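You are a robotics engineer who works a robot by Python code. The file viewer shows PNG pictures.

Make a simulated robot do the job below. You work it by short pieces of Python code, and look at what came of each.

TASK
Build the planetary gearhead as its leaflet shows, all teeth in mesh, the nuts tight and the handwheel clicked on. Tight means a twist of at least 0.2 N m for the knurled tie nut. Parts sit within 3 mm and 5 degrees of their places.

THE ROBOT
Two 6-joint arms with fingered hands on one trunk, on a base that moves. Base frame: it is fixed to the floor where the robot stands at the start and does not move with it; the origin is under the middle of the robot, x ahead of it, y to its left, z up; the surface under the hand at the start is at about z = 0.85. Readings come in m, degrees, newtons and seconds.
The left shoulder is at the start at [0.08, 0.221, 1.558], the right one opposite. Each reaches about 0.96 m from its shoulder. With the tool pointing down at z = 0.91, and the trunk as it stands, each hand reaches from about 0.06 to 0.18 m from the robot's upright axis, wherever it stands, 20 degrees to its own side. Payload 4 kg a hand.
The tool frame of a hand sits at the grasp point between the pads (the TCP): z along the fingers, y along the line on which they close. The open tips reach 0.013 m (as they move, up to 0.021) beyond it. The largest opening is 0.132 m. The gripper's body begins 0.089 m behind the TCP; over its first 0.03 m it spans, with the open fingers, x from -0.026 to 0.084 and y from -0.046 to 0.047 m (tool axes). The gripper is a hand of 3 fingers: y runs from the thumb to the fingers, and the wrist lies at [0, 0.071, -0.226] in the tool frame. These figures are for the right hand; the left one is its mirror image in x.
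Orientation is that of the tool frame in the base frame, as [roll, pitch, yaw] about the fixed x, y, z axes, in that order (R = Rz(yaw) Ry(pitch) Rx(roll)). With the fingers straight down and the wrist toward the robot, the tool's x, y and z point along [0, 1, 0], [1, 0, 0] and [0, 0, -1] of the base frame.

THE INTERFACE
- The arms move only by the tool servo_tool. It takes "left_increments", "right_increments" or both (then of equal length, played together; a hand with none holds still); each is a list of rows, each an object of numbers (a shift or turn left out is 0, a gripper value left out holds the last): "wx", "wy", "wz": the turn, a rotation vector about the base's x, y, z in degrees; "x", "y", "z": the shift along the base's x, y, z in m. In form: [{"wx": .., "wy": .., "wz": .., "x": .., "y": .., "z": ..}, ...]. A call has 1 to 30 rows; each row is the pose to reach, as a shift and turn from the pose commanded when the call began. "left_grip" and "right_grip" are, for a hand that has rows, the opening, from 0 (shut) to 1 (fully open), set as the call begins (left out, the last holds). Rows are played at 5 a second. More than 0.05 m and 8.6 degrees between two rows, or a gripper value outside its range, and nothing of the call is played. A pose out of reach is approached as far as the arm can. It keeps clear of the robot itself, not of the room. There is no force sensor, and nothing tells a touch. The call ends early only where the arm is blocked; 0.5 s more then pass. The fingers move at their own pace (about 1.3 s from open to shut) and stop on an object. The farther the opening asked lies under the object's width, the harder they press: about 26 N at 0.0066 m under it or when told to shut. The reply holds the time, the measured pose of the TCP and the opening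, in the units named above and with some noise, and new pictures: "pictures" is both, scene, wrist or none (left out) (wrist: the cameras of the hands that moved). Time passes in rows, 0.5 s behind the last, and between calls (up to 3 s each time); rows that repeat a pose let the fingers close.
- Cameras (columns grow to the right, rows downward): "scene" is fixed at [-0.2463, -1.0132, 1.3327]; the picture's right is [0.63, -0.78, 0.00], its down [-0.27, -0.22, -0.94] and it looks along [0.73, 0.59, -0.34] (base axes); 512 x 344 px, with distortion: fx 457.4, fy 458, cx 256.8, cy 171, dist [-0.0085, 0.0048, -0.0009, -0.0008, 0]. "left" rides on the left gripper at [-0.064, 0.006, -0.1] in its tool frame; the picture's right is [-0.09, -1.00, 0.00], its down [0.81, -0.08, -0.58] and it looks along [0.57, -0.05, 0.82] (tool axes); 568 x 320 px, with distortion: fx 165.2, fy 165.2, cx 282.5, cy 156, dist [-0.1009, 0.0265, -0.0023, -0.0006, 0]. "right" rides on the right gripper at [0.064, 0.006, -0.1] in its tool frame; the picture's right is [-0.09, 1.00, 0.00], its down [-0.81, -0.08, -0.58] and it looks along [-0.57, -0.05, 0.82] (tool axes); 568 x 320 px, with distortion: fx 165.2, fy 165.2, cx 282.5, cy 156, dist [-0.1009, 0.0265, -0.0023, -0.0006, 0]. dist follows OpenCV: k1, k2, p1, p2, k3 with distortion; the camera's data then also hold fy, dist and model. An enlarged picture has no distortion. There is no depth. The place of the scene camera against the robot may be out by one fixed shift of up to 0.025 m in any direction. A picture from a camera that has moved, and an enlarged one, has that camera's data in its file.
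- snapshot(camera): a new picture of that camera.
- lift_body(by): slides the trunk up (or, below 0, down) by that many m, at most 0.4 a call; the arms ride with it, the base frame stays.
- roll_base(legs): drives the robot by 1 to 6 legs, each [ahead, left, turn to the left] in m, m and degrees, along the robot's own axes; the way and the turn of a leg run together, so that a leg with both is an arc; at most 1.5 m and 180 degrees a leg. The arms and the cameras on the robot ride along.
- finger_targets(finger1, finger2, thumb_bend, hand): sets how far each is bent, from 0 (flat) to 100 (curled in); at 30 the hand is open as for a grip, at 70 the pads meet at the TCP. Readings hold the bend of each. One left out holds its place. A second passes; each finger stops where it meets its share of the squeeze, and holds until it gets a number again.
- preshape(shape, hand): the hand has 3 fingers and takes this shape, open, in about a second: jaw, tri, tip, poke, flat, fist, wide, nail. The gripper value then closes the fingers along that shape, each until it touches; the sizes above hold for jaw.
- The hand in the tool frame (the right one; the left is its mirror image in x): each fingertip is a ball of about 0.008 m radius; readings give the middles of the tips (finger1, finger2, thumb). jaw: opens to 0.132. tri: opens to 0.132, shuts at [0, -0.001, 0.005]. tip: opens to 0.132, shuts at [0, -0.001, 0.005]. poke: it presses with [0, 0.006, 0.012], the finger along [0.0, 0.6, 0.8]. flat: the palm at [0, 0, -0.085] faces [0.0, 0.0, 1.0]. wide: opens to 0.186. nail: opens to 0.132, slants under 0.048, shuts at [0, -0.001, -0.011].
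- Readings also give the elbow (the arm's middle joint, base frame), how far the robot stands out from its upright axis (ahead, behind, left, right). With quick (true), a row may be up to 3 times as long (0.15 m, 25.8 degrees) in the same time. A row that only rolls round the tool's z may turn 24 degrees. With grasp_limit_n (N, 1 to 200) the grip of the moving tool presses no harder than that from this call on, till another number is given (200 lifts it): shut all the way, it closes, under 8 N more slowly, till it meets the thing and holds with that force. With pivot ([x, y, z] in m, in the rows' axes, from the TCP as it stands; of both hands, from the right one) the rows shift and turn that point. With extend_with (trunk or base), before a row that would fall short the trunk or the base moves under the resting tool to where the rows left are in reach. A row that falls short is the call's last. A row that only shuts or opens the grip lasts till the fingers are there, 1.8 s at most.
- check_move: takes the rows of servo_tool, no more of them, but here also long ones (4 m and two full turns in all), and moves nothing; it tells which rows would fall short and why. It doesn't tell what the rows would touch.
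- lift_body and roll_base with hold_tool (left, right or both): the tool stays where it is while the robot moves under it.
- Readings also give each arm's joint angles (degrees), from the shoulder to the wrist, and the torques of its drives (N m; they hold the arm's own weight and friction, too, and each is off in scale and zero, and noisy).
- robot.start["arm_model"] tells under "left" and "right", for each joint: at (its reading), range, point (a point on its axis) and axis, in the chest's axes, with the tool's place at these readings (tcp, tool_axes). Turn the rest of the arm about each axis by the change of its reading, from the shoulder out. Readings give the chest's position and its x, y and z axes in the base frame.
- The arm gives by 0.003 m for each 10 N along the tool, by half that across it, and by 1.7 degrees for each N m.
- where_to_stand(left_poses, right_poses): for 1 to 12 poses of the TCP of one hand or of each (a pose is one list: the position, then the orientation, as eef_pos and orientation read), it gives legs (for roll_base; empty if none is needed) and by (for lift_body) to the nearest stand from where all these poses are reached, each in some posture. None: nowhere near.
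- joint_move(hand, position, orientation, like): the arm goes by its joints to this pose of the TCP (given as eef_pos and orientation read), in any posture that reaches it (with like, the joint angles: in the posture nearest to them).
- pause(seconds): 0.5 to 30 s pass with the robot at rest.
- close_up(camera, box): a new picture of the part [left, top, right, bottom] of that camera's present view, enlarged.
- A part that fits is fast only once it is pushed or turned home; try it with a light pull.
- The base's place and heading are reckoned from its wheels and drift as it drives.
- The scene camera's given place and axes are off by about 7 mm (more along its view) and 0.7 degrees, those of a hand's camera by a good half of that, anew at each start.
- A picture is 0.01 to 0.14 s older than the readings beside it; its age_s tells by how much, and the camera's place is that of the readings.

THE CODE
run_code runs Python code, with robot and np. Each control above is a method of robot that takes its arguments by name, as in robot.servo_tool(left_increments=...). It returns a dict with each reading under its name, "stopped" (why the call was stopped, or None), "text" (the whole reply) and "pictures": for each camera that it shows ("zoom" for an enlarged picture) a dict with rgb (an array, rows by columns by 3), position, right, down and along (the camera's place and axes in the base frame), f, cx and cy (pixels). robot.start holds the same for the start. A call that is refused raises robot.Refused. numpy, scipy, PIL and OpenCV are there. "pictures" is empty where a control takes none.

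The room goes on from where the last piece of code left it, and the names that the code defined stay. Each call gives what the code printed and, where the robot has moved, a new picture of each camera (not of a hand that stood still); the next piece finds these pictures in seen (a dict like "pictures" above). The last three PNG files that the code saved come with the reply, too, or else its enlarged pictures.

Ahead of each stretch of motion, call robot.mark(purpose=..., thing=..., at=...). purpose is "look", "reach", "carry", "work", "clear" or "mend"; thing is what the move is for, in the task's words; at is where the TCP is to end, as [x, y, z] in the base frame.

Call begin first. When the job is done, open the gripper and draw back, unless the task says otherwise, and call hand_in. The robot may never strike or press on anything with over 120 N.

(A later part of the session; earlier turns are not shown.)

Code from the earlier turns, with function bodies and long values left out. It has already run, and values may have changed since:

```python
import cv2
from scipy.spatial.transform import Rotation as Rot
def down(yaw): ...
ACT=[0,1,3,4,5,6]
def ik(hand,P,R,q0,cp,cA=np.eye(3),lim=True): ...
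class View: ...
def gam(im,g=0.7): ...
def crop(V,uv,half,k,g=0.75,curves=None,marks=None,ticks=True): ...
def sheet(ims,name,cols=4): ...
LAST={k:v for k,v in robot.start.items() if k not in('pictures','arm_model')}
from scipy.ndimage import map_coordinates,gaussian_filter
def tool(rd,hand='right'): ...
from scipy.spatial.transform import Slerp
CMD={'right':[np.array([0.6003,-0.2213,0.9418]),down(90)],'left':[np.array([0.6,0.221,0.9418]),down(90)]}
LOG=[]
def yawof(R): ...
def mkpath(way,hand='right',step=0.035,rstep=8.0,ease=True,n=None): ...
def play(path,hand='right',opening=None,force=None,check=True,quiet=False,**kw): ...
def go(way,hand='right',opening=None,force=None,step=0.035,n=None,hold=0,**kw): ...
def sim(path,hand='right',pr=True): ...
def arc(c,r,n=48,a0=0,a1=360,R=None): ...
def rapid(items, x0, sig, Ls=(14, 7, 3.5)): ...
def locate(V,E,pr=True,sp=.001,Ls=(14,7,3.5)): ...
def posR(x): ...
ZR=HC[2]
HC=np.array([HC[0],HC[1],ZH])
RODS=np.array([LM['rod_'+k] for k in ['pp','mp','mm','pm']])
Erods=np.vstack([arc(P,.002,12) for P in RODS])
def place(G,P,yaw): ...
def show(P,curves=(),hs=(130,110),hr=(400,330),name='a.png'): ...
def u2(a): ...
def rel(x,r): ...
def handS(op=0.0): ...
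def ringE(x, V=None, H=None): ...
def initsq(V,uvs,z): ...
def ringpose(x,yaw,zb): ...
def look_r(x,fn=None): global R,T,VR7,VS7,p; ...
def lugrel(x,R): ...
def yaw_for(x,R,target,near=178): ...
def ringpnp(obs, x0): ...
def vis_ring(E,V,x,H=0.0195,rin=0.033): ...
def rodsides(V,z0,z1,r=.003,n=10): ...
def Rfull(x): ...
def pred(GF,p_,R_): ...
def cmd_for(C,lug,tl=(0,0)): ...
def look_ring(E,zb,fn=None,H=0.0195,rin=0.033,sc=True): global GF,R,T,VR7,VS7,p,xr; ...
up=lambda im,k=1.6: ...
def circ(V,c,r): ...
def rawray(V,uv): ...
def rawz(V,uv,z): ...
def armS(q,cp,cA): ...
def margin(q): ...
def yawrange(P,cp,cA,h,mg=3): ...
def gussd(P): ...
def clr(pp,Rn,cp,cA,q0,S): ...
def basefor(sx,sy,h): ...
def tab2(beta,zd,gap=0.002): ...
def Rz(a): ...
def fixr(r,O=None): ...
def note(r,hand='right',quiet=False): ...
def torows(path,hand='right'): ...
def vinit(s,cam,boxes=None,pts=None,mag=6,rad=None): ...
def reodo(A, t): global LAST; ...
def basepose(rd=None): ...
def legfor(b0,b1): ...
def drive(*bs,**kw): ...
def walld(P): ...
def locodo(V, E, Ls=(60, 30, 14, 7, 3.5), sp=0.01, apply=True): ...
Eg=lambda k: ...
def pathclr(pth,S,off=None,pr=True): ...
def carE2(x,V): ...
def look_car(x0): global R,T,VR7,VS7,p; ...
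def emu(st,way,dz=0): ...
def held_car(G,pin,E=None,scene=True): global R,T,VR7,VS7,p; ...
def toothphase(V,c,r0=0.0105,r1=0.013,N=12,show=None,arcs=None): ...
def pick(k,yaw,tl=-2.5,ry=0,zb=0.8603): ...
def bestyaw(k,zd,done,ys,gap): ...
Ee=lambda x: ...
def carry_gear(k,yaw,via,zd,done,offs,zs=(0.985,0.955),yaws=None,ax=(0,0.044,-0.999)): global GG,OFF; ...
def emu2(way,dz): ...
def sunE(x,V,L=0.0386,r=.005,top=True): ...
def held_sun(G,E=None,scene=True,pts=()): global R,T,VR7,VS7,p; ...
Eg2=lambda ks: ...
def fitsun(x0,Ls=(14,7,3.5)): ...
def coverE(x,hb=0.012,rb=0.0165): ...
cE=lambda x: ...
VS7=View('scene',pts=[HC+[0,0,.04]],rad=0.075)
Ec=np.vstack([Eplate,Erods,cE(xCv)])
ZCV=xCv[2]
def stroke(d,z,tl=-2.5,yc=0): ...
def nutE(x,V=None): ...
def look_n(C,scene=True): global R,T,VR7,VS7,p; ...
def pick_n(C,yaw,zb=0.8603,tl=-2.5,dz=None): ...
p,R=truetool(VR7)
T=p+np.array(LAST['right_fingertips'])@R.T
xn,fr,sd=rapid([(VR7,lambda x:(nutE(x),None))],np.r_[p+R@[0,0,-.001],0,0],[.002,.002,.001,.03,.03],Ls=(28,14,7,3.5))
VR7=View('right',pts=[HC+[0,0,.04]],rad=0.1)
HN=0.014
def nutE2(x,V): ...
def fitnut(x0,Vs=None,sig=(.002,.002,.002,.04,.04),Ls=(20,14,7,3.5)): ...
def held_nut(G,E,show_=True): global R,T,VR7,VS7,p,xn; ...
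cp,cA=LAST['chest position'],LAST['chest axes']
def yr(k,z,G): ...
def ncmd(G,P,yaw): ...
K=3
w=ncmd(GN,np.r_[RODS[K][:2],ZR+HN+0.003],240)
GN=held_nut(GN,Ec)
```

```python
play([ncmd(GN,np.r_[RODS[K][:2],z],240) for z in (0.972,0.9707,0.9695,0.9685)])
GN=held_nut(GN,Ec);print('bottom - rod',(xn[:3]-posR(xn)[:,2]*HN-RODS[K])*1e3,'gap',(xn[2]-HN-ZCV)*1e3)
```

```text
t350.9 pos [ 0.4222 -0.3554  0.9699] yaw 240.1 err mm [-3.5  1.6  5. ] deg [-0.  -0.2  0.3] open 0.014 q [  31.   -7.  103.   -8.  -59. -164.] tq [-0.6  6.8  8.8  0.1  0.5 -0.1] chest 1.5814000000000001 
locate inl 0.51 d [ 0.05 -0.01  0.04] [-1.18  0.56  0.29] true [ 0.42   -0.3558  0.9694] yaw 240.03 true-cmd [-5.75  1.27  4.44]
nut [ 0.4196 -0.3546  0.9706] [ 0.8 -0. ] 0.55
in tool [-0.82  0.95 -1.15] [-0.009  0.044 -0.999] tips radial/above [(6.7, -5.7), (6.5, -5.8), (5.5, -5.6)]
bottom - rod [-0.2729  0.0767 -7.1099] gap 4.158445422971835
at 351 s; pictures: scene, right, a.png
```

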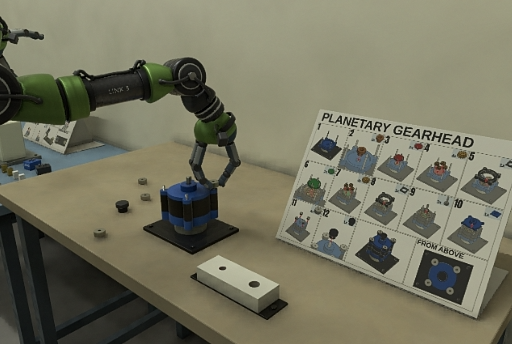

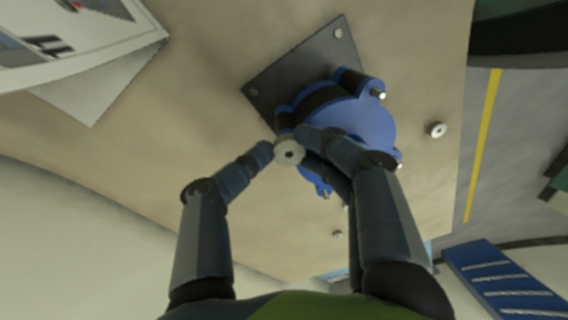

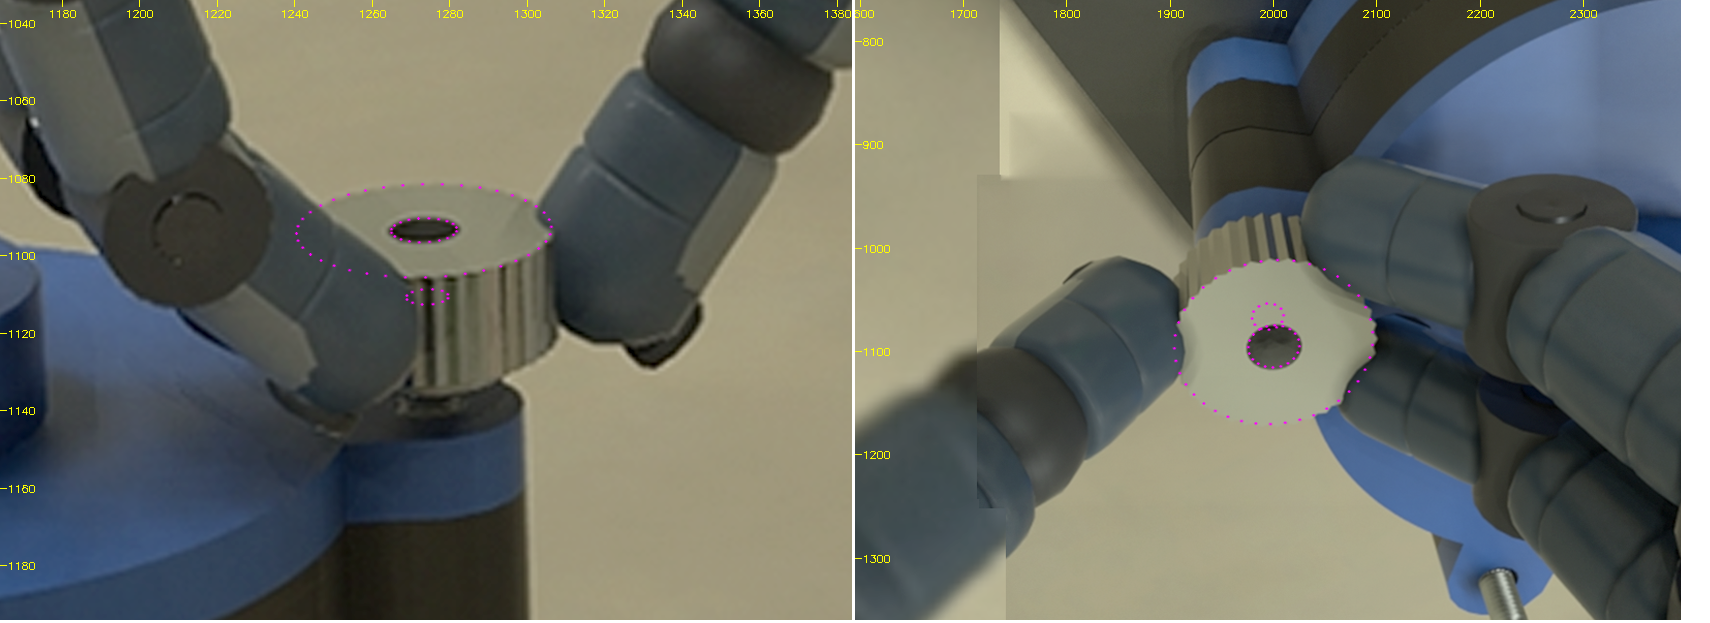

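```python
def nutz(k,z0,show_=False,Ls=(7,3.5)):
    V=View('scene',pts=[np.r_[RODS[k][:2],z0]],rad=0.02)
    x,fr,sd=rapid([(V,lambda x:(nutE2(np.r_[x,0,0],V),None))],np.r_[RODS[k][:2],z0],[.00015,.00015,.002],Ls=Ls)
    if show_: return x[2],crop(V,V.proj(x-[0,0,.007])[0],(55,45),4,curves=[nutE(np.r_[x,0,0])[:,:3]])
    return x[2]
z1,im1=nutz(K,0.9706,True);print(z1)
GT=(np.array([-0.0005,0.0008,-0.0011]),np.array([-0.008,0.046,-0.999]))
OFFY=lambda y:np.array([np.interp(y,[140,215,240],[-0.0036,-0.0041,-0.0054]),0.0013,0.0026])
def npose(k,z,y,G=None):
    pp,Rn=place(G or GT,np.r_[RODS[k][:2],z],y);return pp-OFFY(y),Rz(-0.25)@Rn
print((npose(K,0.9685,240)[0]-CMD['right'][0])*1e3)
robot.mark(purpose='work',thing='knurled tie nut',at=[float(RODS[K][0]),float(RODS[K][1]),0.966])
play([npose(K,0.9691,y) for y in np.r_[236,np.linspace(229,141,12)]],opening=0.0,force=10)
z2,im2=nutz(K,0.9702,True);print(z2,(z2-z1)*1e3)
GN=held_nut(GN,Ec);sheet([im1,im2],'b.png')
```

```text
0.9704360328150644
[-0.0451  0.4348 -0.1746]
t354.1 pos [ 0.419  -0.3538  0.97  ] yaw 141.0 err mm [-3.6  2.3  4.6] deg [-0.6 -0.1  0.2] open 0.0154 q [  24.    4.   90.  -35. -111.  -68.] tq [ 2.6  8.1  9.  -1.2 -0.5  0. ] chest 1.5814000000000001 
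0.969599937843108 -0.8360949719563582
locate inl 0.46 d [-0.12  0.    0.19] [-1.3  -1.62 -0.01] true [ 0.4183 -0.3546  0.9691] yaw 141.05 true-cmd [-4.29  1.5   3.69]
nut [ 0.4204 -0.3551  0.969 ] [-0.4 -3.5] 0.42
in tool [-1.95  0.87  0.12] [ 0.037  0.003 -0.999] tips radial/above [(6.4, -4.2), (5.6, -5.6), (5.7, -3.5)]
at 354 s; pictures: scene, right, a.png, b.png
```

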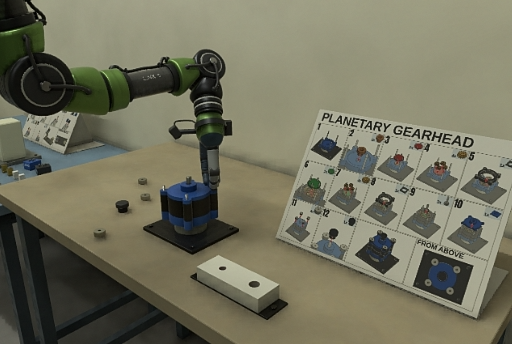

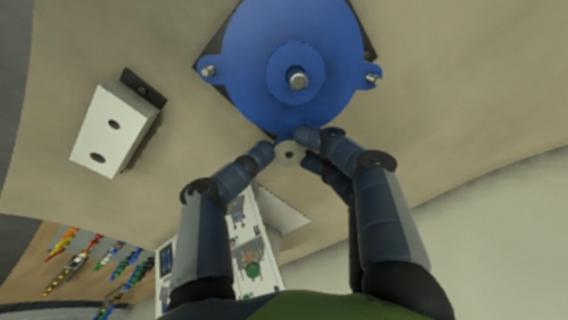

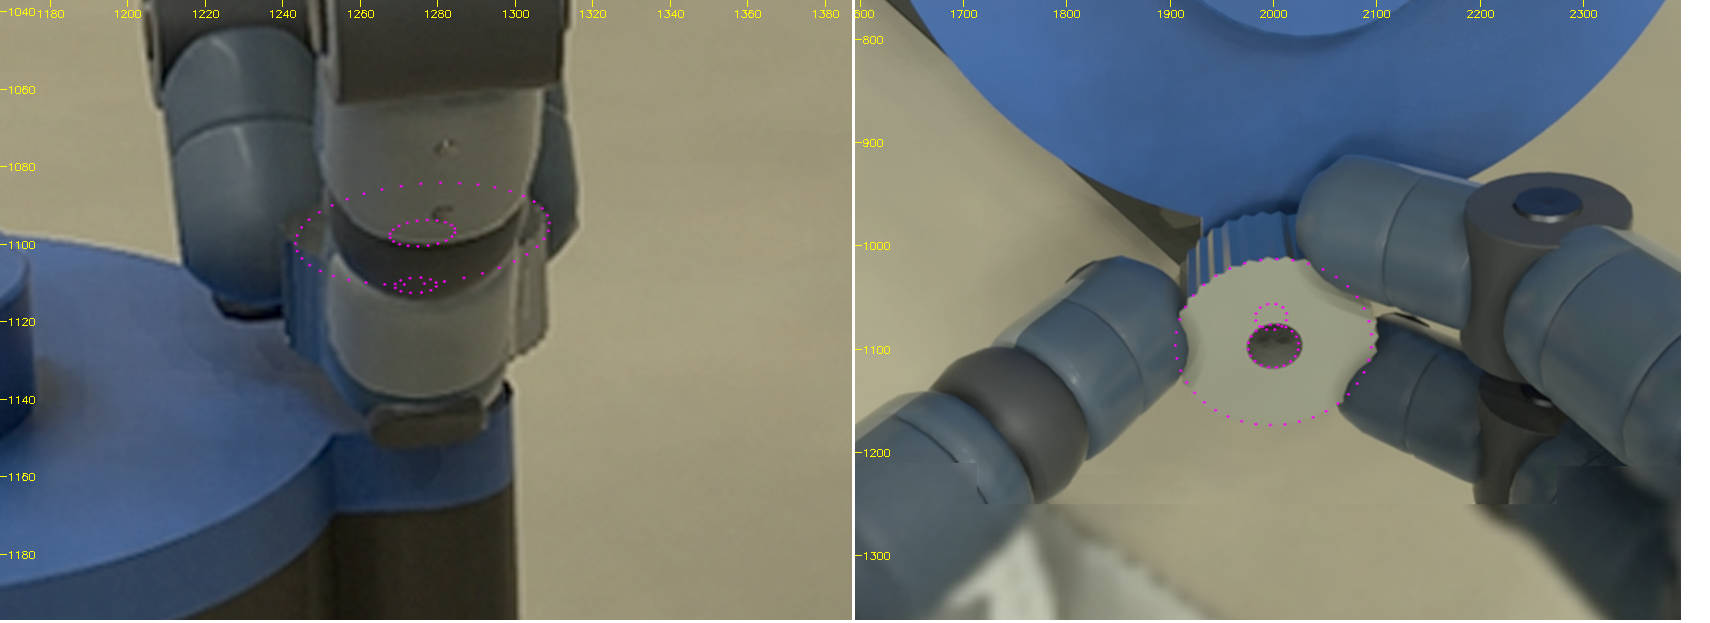

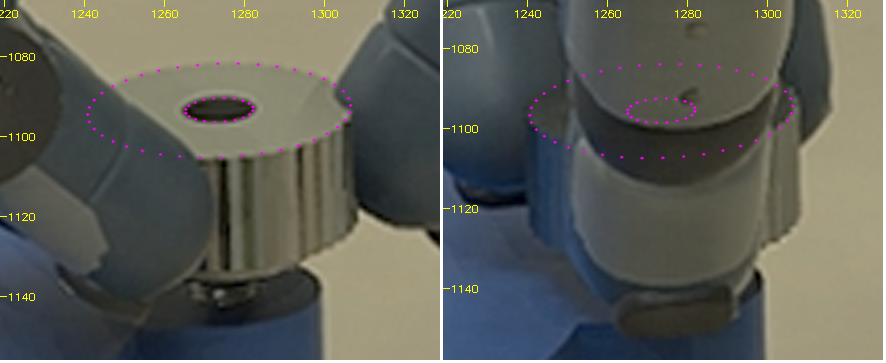

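```python
def ease(a,b,n):
    w=np.ones(n);w[0]=.55;w[-1]=.5;return a+(b-a)*np.cumsum(w)/w.sum()
def back(k,z,y0,y1,op=0.028,n=7):
    play([tuple(CMD['right'])]+[npose(k,z,y) for y in ease(y0,y1,n)],opening=op,quick=True)
back(K,0.9702,141,241)
z3,im3=nutz(K,0.970,True);print(z3,(z3-z1)*1e3)
GN=held_nut(GN,Ec);sheet([im1,im3],'b.png')
```

```text
t357.2 pos [ 0.4204 -0.356   0.9707] yaw 241.1 err mm [-5.2  0.6  4.2] deg [-0.2 -0.4  0.3] open 0.0293 q [  31.   -8.  103.   -9.  -59. -165.] tq [ 1.4  5.6 11.5  0.2  0.1 -0.2] chest 1.5824000000000003 
0.9700841569178165 -0.3518758972479441
locate inl 0.44 d [ 0.1   0.02 -0.06] [ 0.55 -0.06 -0.15] true [ 0.4204 -0.3556  0.9701] yaw 241.00 true-cmd [-5.29  1.02  3.62]
nut [ 0.4196 -0.3546  0.9703] [ 1.  -0.1] 0.71
in tool [-0.43  1.18 -0.17] [ 0.007  0.032 -0.999] tips radial/above [(12.4, -3.8), (12.2, -4.7), (11.6, -5.0)]
at 357 s; pictures: scene, right, a.png, b.png
```

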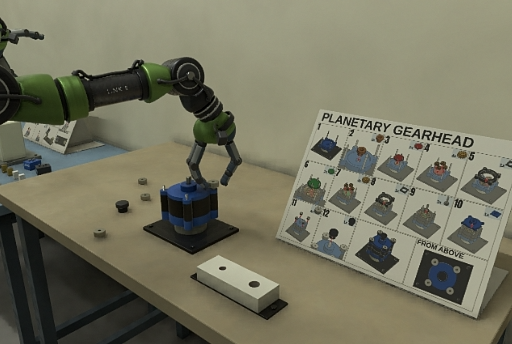

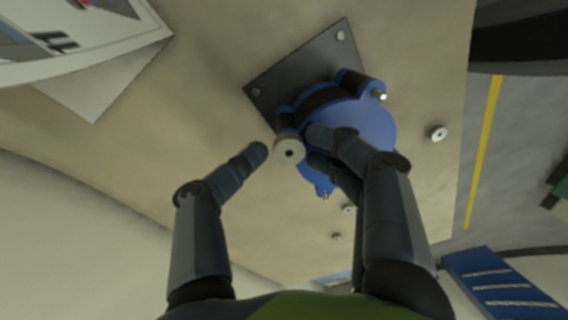

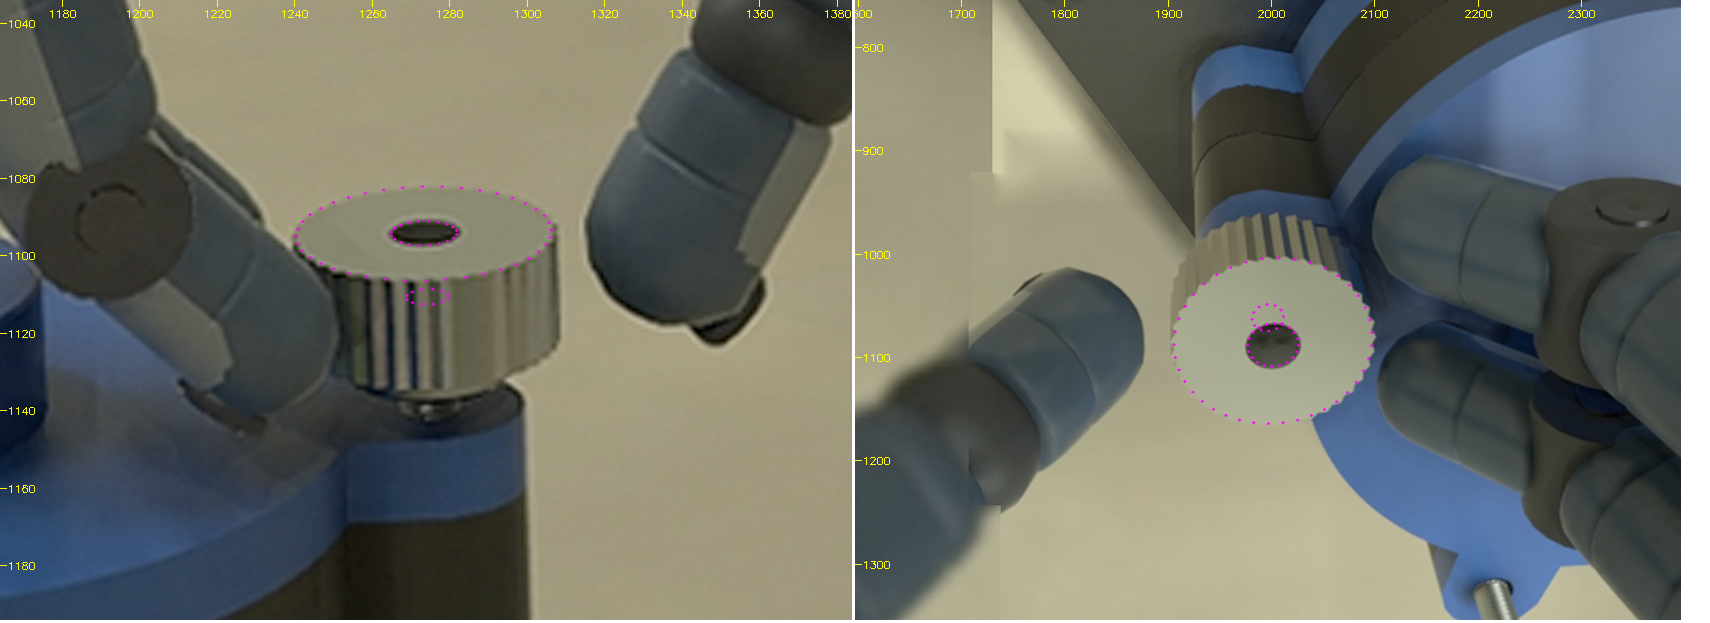

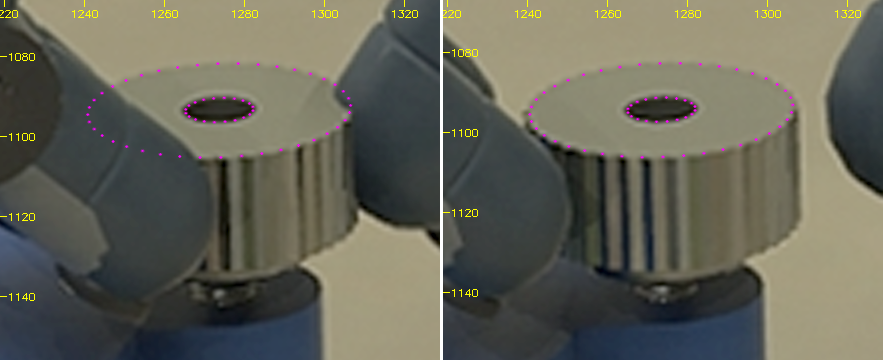

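```python
def turn(k,z0,z1,y0,y1,force=10,n=8):
    ys=ease(y0,y1,n);play([tuple(CMD['right'])]+[npose(k,z0+(z1-z0)*(y0-y)/(y0-y1),y) for y in ys],opening=0.0,force=force,quick=True)
turn(K,0.9700,0.9696,241,141)
TH=np.array([0,-0.0622,0.0045])
def thumb_at(k,a,r,z,yaw):
    Rn=down(yaw);return np.r_[RODS[k][:2]+r*u2(a),z]-Rn@TH-OFFY(yaw),Rz(-0.25)@Rn
def orbit(k,yaw,a0,da,z=0.9642,r=0.0187,lead=True):
    n=int(round(da/30));return [thumb_at(k,a0-30*(i+1),r+(0.002 if lead and i==0 else 0),z,yaw) for i in range(n)]
c,Rc=CMD['right'];st=thumb_at(K,231,0.025,0.9642,141);pre=mkpath([st],n=5)
pth=pre+orbit(K,141,231,450);Q=sim(pth)
S_=handS(46);obs=[(P[:2],.012 if j!=K else 0,0.971 if j!=K else 0) for j,P in enumerate(RODS)]+[(HC[:2],.018,0.9665),(HC[:2],.005,.983)]
Tt=[[pp+OFFY(141)+Rn@np.array(t) for t in ([.012,.062,.005],[-.012,.062,.005],TH)] for pp,Rn in pth[5:]];print(min(np.linalg.norm(t[:2]-o)-r-0.009 for ts in Tt for t in ts for o,r,top in obs if top>0))
```

```text
t360.0 pos [ 0.4183 -0.3546  0.9696] yaw 140.8 err mm [-4.4  1.5  3.7] deg [-0.6  0.4  0. ] open 0.0181 q [  24.    5.   90.  -35. -111.  -68.] tq [ 2.2  8.4 10.7 -1.3 -0.3  0.1] chest 1.5811000000000002 
n 20 min [  14.    7.   74.  -35. -116.  -67.    0.] max [  23.6   15.9   87.1  -33.3 -110.9  -58.5    0. ]
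0.008444979443664067
at 360 s; pictures: scene, right
```

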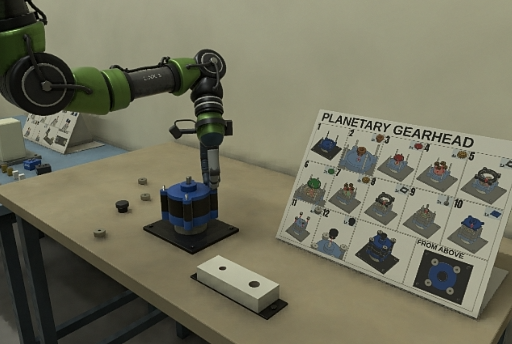

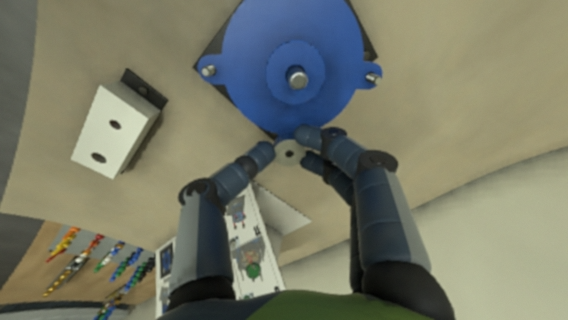

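```python
YO=151;st=thumb_at(K,241,0.025,0.9642,YO);pre=[(c+(st[0]-c)*s,Slerp([0,1],Rot.from_matrix([Rc,st[1]]))(s).as_matrix()) for s in (0.05,0.28,0.52,0.77,1)]
pth=pre+orbit(K,YO,241,450);Q=sim(pth);assert Q[:,4].min()>-113.5
Tt=[[pp+OFFY(YO)+Rn@np.array(t) for t in ([.012,.062,.005],[-.012,.062,.005],TH)] for pp,Rn in pth[5:]];print(min(np.linalg.norm(t[:2]-o)-r-0.009 for ts in Tt for t in ts for o,r,top in obs if top>0))
play(pth,opening=0.107);print(LAST['right_fingertips'])
z4,im4=nutz(K,0.968,True,Ls=(14,7,3.5));print(z4,(z4-z3)*1e3)
VR7=View('right',pts=[HC+[0,0,.045],RODS[K]],rad=0.06);VS7=View('scene',pts=[RODS[K]],rad=0.04);p,R=locate(VR7,Ec,Ls=(20,14,7,3.5),sp=.0015);T=p+np.array(LAST['right_fingertips'])@R.T;print('thumb r',np.linalg.norm(T[2,:2]-RODS[K][:2]),T[2,2])
show(RODS[K],[nutE(np.r_[RODS[K][:2],z4,0,0])],hs=(110,80),hr=(400,300));sheet([im3,im4],'b.png')
```

```text
n 20 min [  13.    6.   79.  -38. -112.  -71.    0.] max [  24.1   12.7   87.8  -34.7 -108.6  -66.6    0. ]
0.008759058269589509
t364.6 pos [ 0.4321 -0.2914  0.9708] yaw 151.0 err mm [-5.3  0.9  4.7] deg [-0.4  0.2  0.2] open 0.1076 q [  13.    6.   88.  -37. -112.  -68.] tq [-0.8  9.5  9.3 -0.1 -0.3 -0.1] chest 1.5811000000000002 
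[[0.0128, 0.0602, 0.0062], [-0.0118, 0.0613, 0.0066], [-0.0002, -0.0638, 0.004]]
0.9692552006788865 -0.8289562389299787
locate inl 0.45 d [-0.08  0.05  0.08] [-1.02 -1.38  0.98] true [ 0.4327 -0.2915  0.9691] yaw 150.89 true-cmd [-4.61  0.78  3.  ]
thumb r 0.019355363363825467 0.965696541836355
at 365 s; pictures: scene, right, a.png, b.png
```

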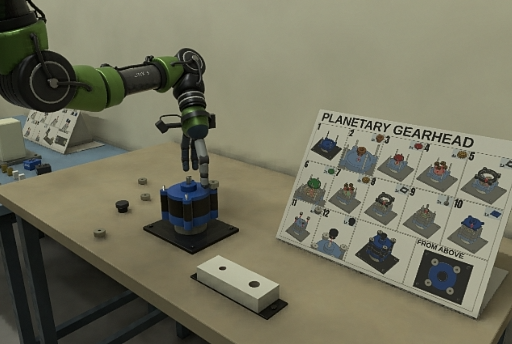

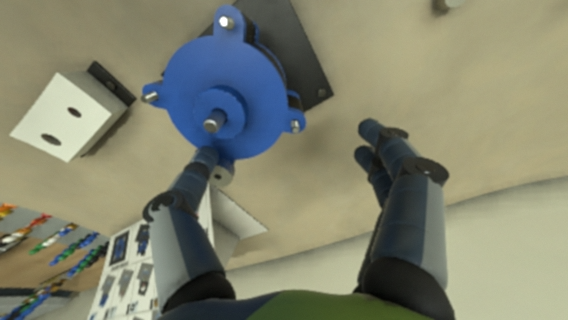

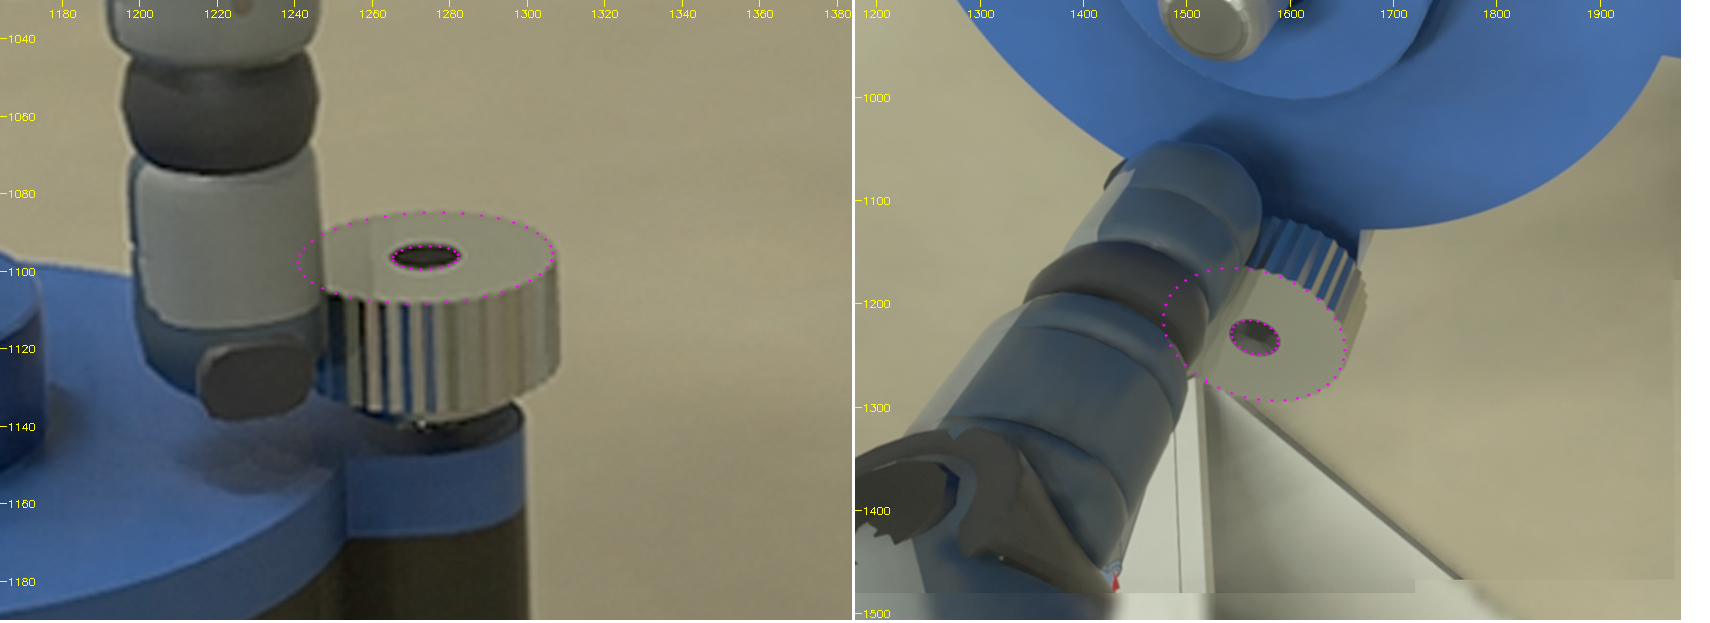

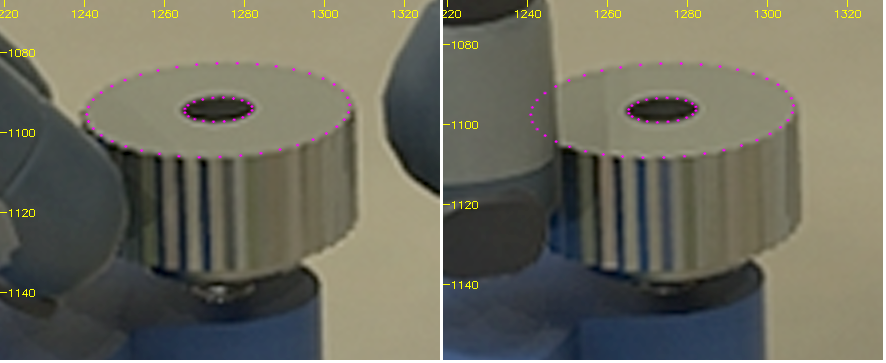

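```python
TH=np.array([0,-0.0632,0.004])
OFFO=np.array([-0.0045,0.0009,0.003])
def thumb_at(k,a,r,z,yaw):
    Rn=down(yaw);return np.r_[RODS[k][:2]+r*u2(a),z]-Rn@TH-OFFO,Rz(-0.1)@Rn
play(orbit(K,YO,151,360,z=0.9640,r=0.0165,lead=False));print(LAST['right_fingertips'])
z5,im5=nutz(K,0.968,True,Ls=(14,7,3.5));print(z5,(z5-z4)*1e3)
VR7=View('right',pts=[HC+[0,0,.045],RODS[K]],rad=0.06);p,R=locate(VR7,Ec,Ls=(20,14,7,3.5),sp=.0015);T=p+np.array(LAST['right_fingertips'])@R.T;print('thumb r',np.linalg.norm(T[2,:2]-RODS[K][:2]),T[2,2])
sheet([im3,im4,im5],'b.png')
```

```text
t367.7 pos [ 0.4346 -0.2903  0.9679] yaw 150.8 err mm [-6.   1.8  2.9] deg [-0.4  0.5 -0.1] open 0.1083 q [  13.    6.   87.  -37. -112.  -68.] tq [-1.1 10.6 11.1 -0.   0.4 -0. ] chest 1.5814000000000001 
[[0.0128, 0.0602, 0.0062], [-0.0118, 0.0613, 0.0066], [0.0003, -0.0615, 0.0047]]
0.9685202610299751 -0.7349396489113591
locate inl 0.43 d [-0.07  0.07  0.06] [ 0.15 -2.08  0.51] true [ 0.4339 -0.2911  0.9678] yaw 150.71 true-cmd [-6.67  1.06  2.79]
thumb r 0.019121512419128073 0.9637734526864471
at 368 s; pictures: scene, b.png
```

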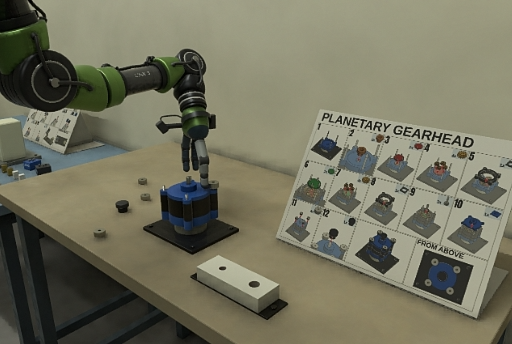

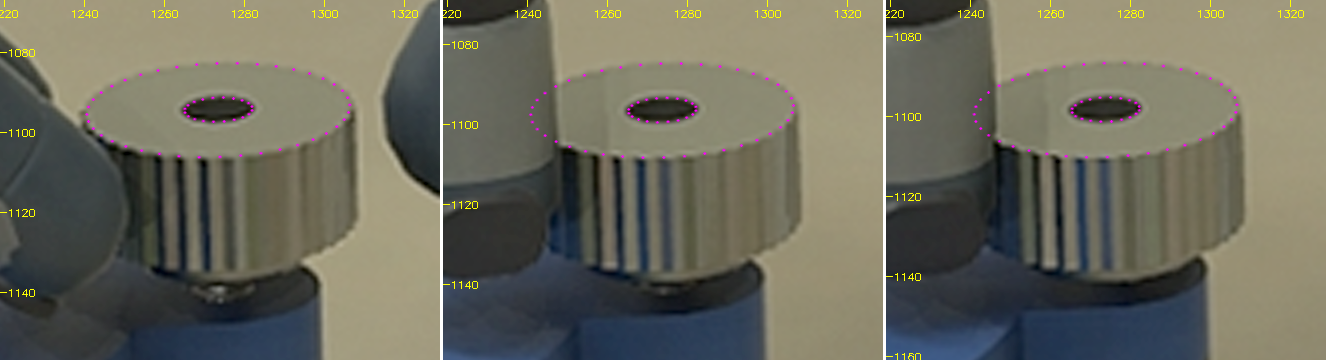

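```python
def orbit(k,yaw,a0,da,z=0.9640,r=0.017,lead=True):
    n=int(round(da/36));return [thumb_at(k,a0-da/n*(i+1),r+(0.003 if lead and i==0 else 0),z,yaw) for i in range(n)]
play(orbit(K,YO,151,1080,z=0.9637,lead=False));print(LAST['right_fingertips'])
z6,im6=nutz(K,0.9665,True,Ls=(14,7,3.5));print(z6,(z6-z5)*1e3,'gap',(z6-ZCV-0.0139)*1e3)
sheet([im4,im5,im6],'b.png')
```

```text
t374.5 pos [ 0.4336 -0.2915  0.9691] yaw 150.8 err mm [-6.6  0.3  4.4] deg [-0.6  0.4 -0.1] open 0.1081 q [  13.    6.   87.  -37. -112.  -68.] tq [-0.5 10.6  9.6  0.2  0.4  0. ] chest 1.5824000000000003 
[[0.0128, 0.0602, 0.0062], [-0.0118, 0.0613, 0.0066], [0.0001, -0.0643, 0.0041]]
0.9665567108292075 -1.9635502007676608 gap 0.22157839522387798
at 375 s; pictures: scene, b.png
```

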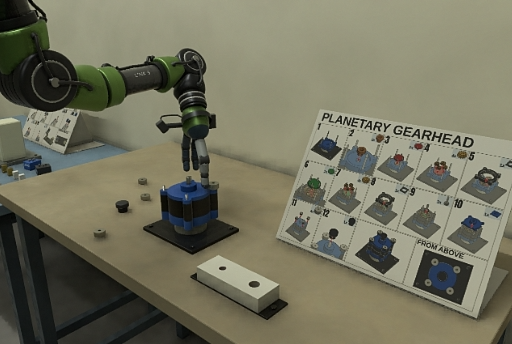

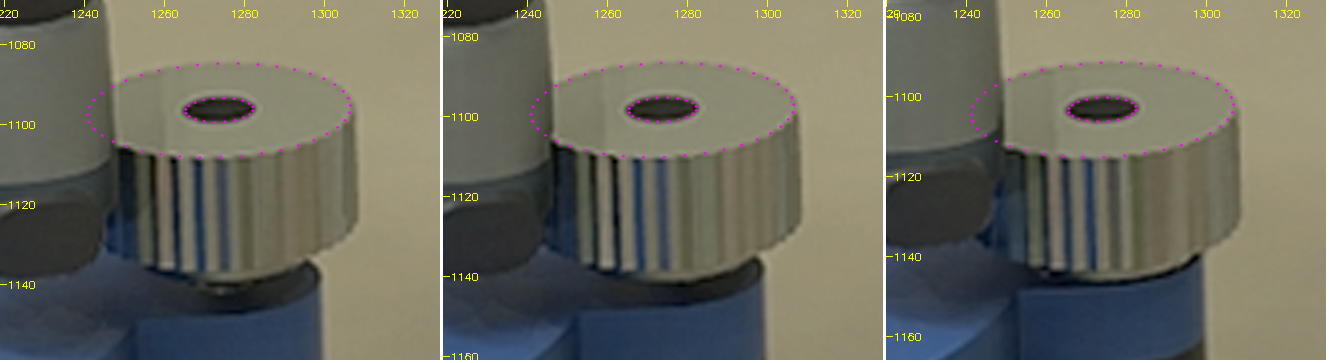

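```python
play(orbit(K,YO,151,270,z=0.9637,lead=False)+[thumb_at(K,235,0.026,0.9637,YO),thumb_at(K,240,0.036,0.9637,YO)],quiet=True)
ZN=0.9664;c,Rc=CMD['right'];ZG=ZN+0.0012
def recentre(k,y0,y1,op=0.029):
    c,Rc=CMD['right'];e=npose(k,ZG,y0+4)
    play([(c+(e[0]-c)*s,Slerp([0,1],Rot.from_matrix([Rc,e[1]]))(s).as_matrix()) for s in (0.45,0.85,1)]+[npose(k,ZG,y) for y in ease(y0+4,y1,6)],opening=op,quick=True)
recentre(K,YO,240)
def ridge(k,N=None,pr=False):
    global VR7,p,R,T
    V=VR7=View('right',pts=[HC+[0,0,.045]],rad=0.09);V.addpts([RODS[k]],0.02);p,R=locate(V,Ec,Ls=(20,14,7,3.5),sp=.0015,pr=pr);T=p+np.array(LAST['right_fingertips'])@R.T
    x,fr,sd=rapid([(V,lambda x:(nutE(np.r_[x,ZN,0,0]),None))],RODS[k][:2],[.001,.001],Ls=(14,7,3.5));c=np.r_[x,ZN]
    a=np.radians(np.arange(0,360,.5));rs=np.linspace(.0116,.0123,4);P=np.array([[np.r_[c[:2]+r*np.array([np.cos(t),np.sin(t)]),c[2]] for t in a] for r in rs]).reshape(-1,3)
    uv=V.proj(P).reshape(4,720,2).astype(np.float32);I=cv2.remap(V.img,uv[...,0],uv[...,1],cv2.INTER_CUBIC).astype(float).mean(0)
    uv0=V.proj(np.c_[c[0]+.0098*np.cos(a),c[1]+.0098*np.sin(a),0*a+c[2]]).astype(np.float32)[None];I0=cv2.remap(V.img,uv0[...,0],uv0[...,1],cv2.INTER_CUBIC)[0].astype(float)
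    d=-np.linalg.norm(I-np.median(I0,0),axis=1);d=np.clip(d-gaussian_filter(d,10,mode='wrap'),-20,20)
    O=gam(V.ortho(c,0.016,480),.8).copy()
    if N is None: return {n:round(abs((d*np.exp(1j*n*a)).mean()),2) for n in range(24,50,2)},O
    z=(d*np.exp(1j*N*a)).mean();ph=np.degrees(np.angle(z))/N
    for j in range(N): u=239.5+np.array([1,-1])*u2(ph+360/N*j)*0.013/0.016*240;cv2.circle(O,(int(u[0]),int(u[1])),2,(255,0,255),-1)
    print('knurl phase %.1f of %.1f amp %.1f | hand yaw %.1f'%(ph%(360/N),360/N,abs(z),yawof(R)),'tips r,z',[(round(np.linalg.norm(t[:2]-c[:2])*1e3,1).item(),round((t[2]-ZN)*1e3,1).item()) for t in T]);return ph,O
sp_,O=ridge(K,pr=True);print(sp_);z7,im7=nutz(K,0.9665,True);print(z7);sheet([O,im7],'a.png')
```

```text
t379.7 pos [ 0.4213 -0.3556  0.9672] yaw 240.0 err mm [-4.3  1.   3.3] deg [ 0.  -0.4  0.2] open 0.0298 q [  30.   -8.  103.  -10.  -58. -163.] tq [ 1.3  5.4 11.   0.3  0.2 -0.2] chest 1.5813000000000001 
locate inl 0.47 d [0.13 0.06 0.04] [ 1.32  0.17 -0.  ] true [ 0.4207 -0.3553  0.9666] yaw 239.73 true-cmd [-4.93  1.32  2.79]
{24: np.float64(0.11), 26: np.float64(0.27), 28: np.float64(0.12), 30: np.float64(0.18), 32: np.float64(0.66), 34: np.float64(2.48), 36: np.float64(4.3), 38: np.float64(2.21), 40: np.float64(0.77), 42: np.float64(0.06), 44: np.float64(0.33), 46: np.float64(0.1), 48: np.float64(0.07)}
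0.9663486040618614
at 380 s; pictures: scene, right, a.png
```

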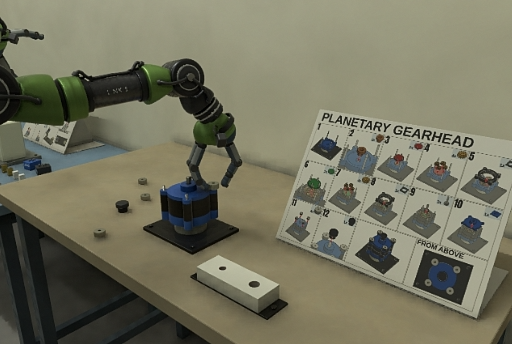

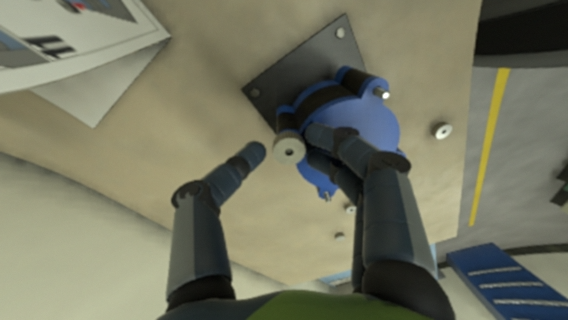

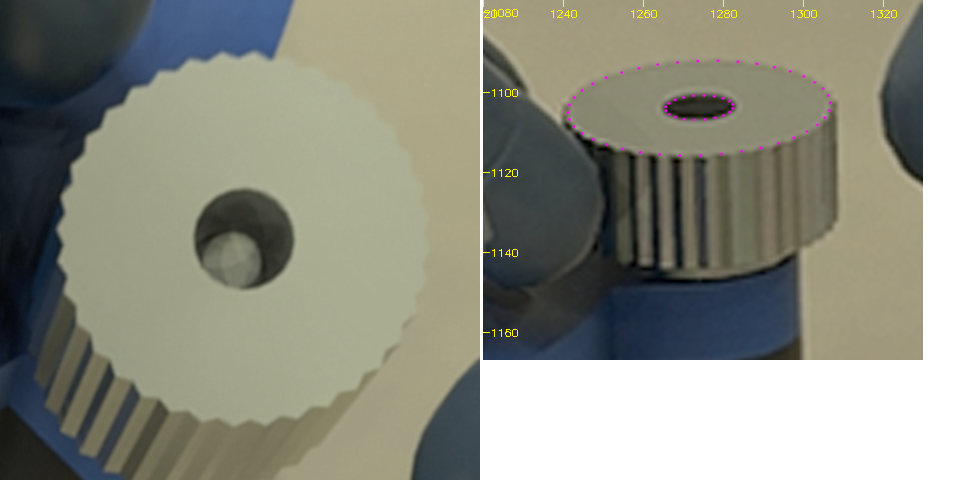

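```python
ph0,O0=ridge(K,36)
def twist(k,y0,y1,first=False,force=26):
    n=max(1,int(np.ceil((y0-y1)/8)));play(([tuple(CMD['right'])] if first else [])+[npose(k,ZG,y) for y in np.linspace(y0,y1,n+1)[1:]],opening=0.0 if first else None,force=force)
twist(K,240,205,True);print(LAST['right_fingertips']);ph1,O1=ridge(K,36,True)
twist(K,205,200);ph2,O2=ridge(K,36)
z8,im8=nutz(K,0.9665,True);print(z8);sheet([O0,O1,O2,im8],'a.png')
```

```text
knurl phase 7.0 of 10.0 amp 4.1 | hand yaw 239.7 tips r,z [(23.3, -4.4), (23.9, -4.0), (25.3, -4.8)]
t381.9 pos [ 0.4182 -0.3564  0.9675] yaw 205.3 err mm [-5.5  0.3  3.6] deg [-0.3 -0.6  0.5] open 0.0172 q [  25.   -5.  100.  -31.  -72. -122.] tq [-1.1  7.8 11.5 -0.   0.   0.2] chest 1.5811000000000002 
[[0.0123, 0.011, 0.0039], [-0.0121, 0.0173, 0.0043], [-0.0004, -0.0162, 0.0033]]
locate inl 0.52 d [ 0.11 -0.1   0.03] [-0.06 -0.53 -0.6 ] true [ 0.4185 -0.3567  0.9661] yaw 205.34 true-cmd [-5.3  -0.01  2.28]
knurl phase 7.7 of 10.0 amp 1.3 | hand yaw 205.3 tips r,z [(17.2, -4.0), (19.3, -3.7), (17.3, -4.1)]
t382.8 pos [ 0.4179 -0.3563  0.9675] yaw 200.3 err mm [-5.7  0.4  3.6] deg [-0.3 -0.4  0.5] open 0.0172 q [  25.   -5.  100.  -33.  -75. -117.] tq [-1.4  7.8 11.1 -0.1 -0.1  0.2] chest 1.5811000000000002 
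knurl phase 3.9 of 10.0 amp 1.6 | hand yaw 200.3 tips r,z [(17.2, -3.9), (19.4, -3.7), (17.2, -4.2)]
0.966115003728036
at 383 s; pictures: scene, right, a.png
```

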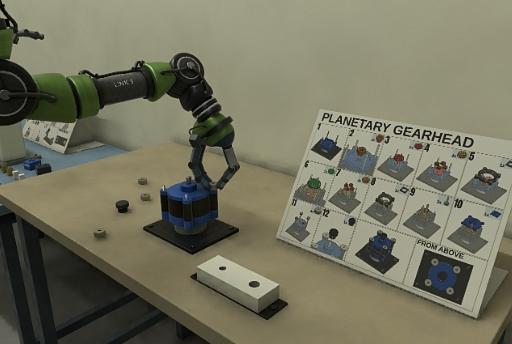

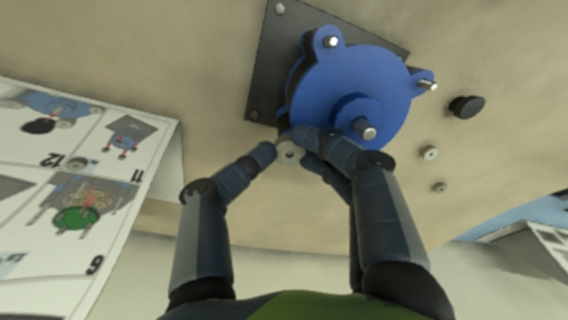

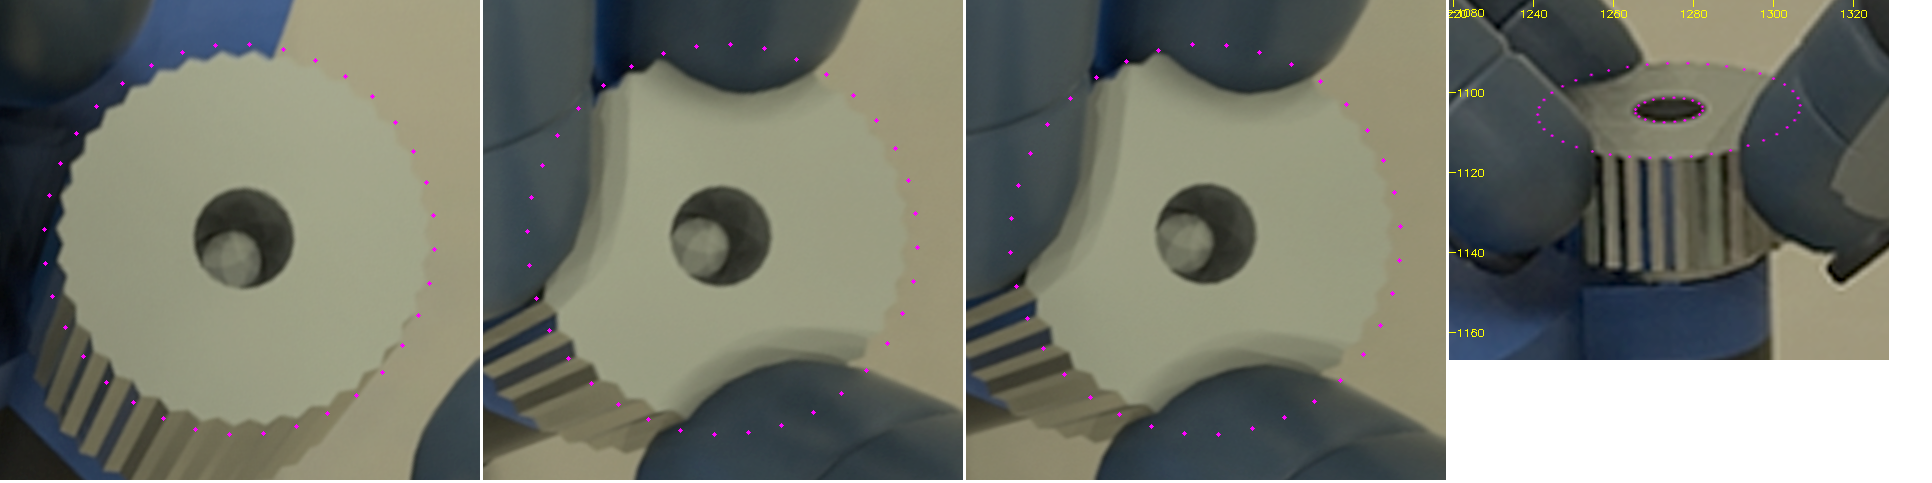

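```python
twist(K,200,156);print(LAST['right_fingertips']);ph1,O1=ridge(K,36,True)
twist(K,156,151);ph2,O2=ridge(K,36)
sheet([O1,O2],'a.png')
```

```text
t384.5 pos [ 0.4137 -0.3539  0.9652] yaw 156.6 err mm [-9.1  2.3  1.3] deg [-0.5  0.4  0.8] open 0.0158 q [  23.    2.   92.  -37. -102.  -80.] tq [ 0.4 13.1 13.3 -0.5  1.8  0.7] chest 1.5823000000000003 
[[0.0119, 0.004, 0.0017], [-0.0116, 0.0189, 0.0058], [0.0005, -0.0142, 0.0026]]
locate inl 0.48 d [0.03 0.08 0.16] [-0.08 -0.84  0.75] true [ 0.4141 -0.3547  0.9657] yaw 156.58 true-cmd [-8.71  1.53  1.83]
knurl phase 9.7 of 10.0 amp 0.3 | hand yaw 156.6 tips r,z [(17.1, -2.3), (18.1, -5.8), (17.3, -3.8)]
t385.2 pos [ 0.4135 -0.3536  0.9651] yaw 151.5 err mm [-9.3  2.6  1.2] deg [-0.4  0.3  0.7] open 0.0157 q [  24.    3.   91.  -37. -105.  -76.] tq [ 0.6 12.5 14.1 -0.9  1.6  0.6] chest 1.5823000000000003 
knurl phase 3.2 of 10.0 amp 0.2 | hand yaw 151.5 tips r,z [(17.3, -2.3), (17.7, -5.8), (17.7, -3.9)]
at 385 s; pictures: scene, right, a.png
```

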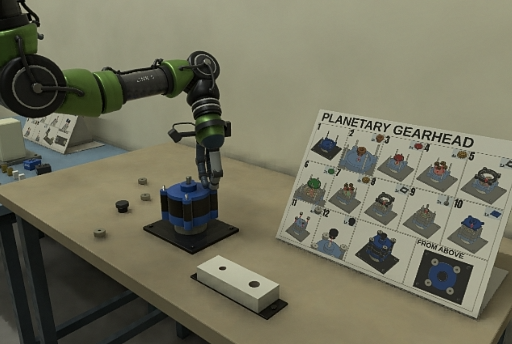

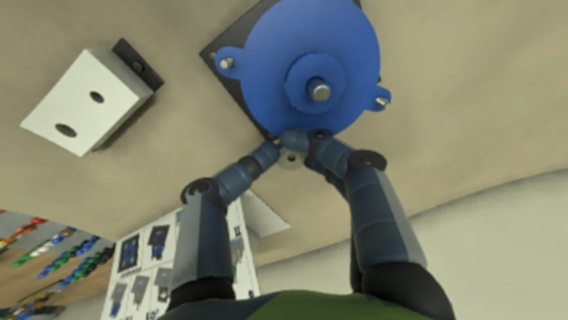

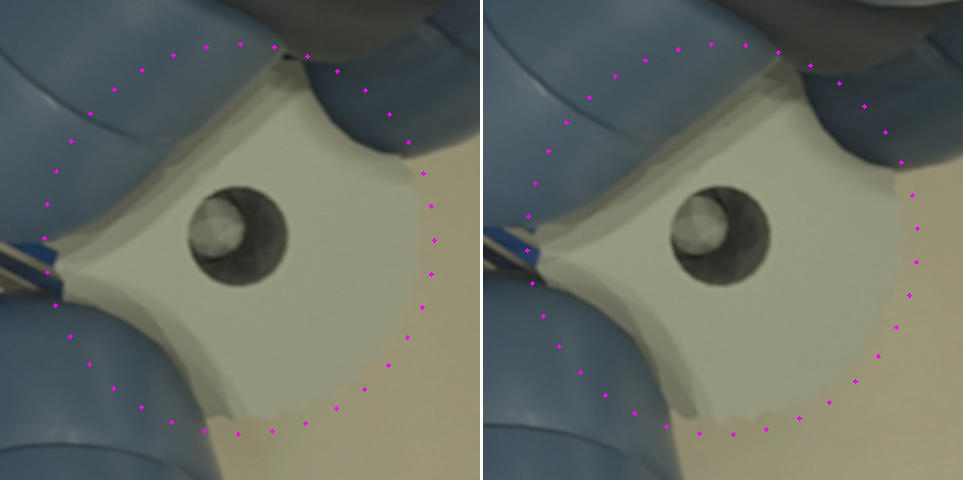

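```python
def enh(O,box=(200,230,450,450),k=3):
    g=O[box[1]:box[3],box[0]:box[2]].astype(float);m=np.median(g.reshape(-1,3),0);return cv2.resize(np.clip((g-m)*6+128,0,255).astype(np.uint8),None,fx=k,fy=k,interpolation=cv2.INTER_CUBIC)
sheet([enh(O1),enh(O2),cv2.resize(O1[220:320,0:110],None,fx=6,fy=6),cv2.resize(O2[220:320,0:110],None,fx=6,fy=6)],'a.png',2)
print([ (l[3]['time'],np.array(l[3]['right_joint torques'])[ACT].tolist()) for l in LOG[-8:]])
```

```text
[(367.7, [-1.11, 10.64, 11.06, -0.02, 0.39, -0.02]), (374.5, [-0.49, 10.55, 9.58, 0.23, 0.44, 0.03]), (377.3, [1.5, 7.9, 10.0, -0.59, -0.77, -0.23]), (379.7, [1.34, 5.41, 11.05, 0.3, 0.15, -0.22]), (381.9, [-1.07, 7.81, 11.52, -0.02, 0.04, 0.21]), (382.8, [-1.45, 7.81, 11.12, -0.07, -0.09, 0.23]), (384.5, [0.45, 13.08, 13.29, -0.54, 1.82, 0.67]), (385.2, [0.59, 12.48, 14.09, -0.86, 1.63, 0.56])]
at 385 s; pictures: a.png
```

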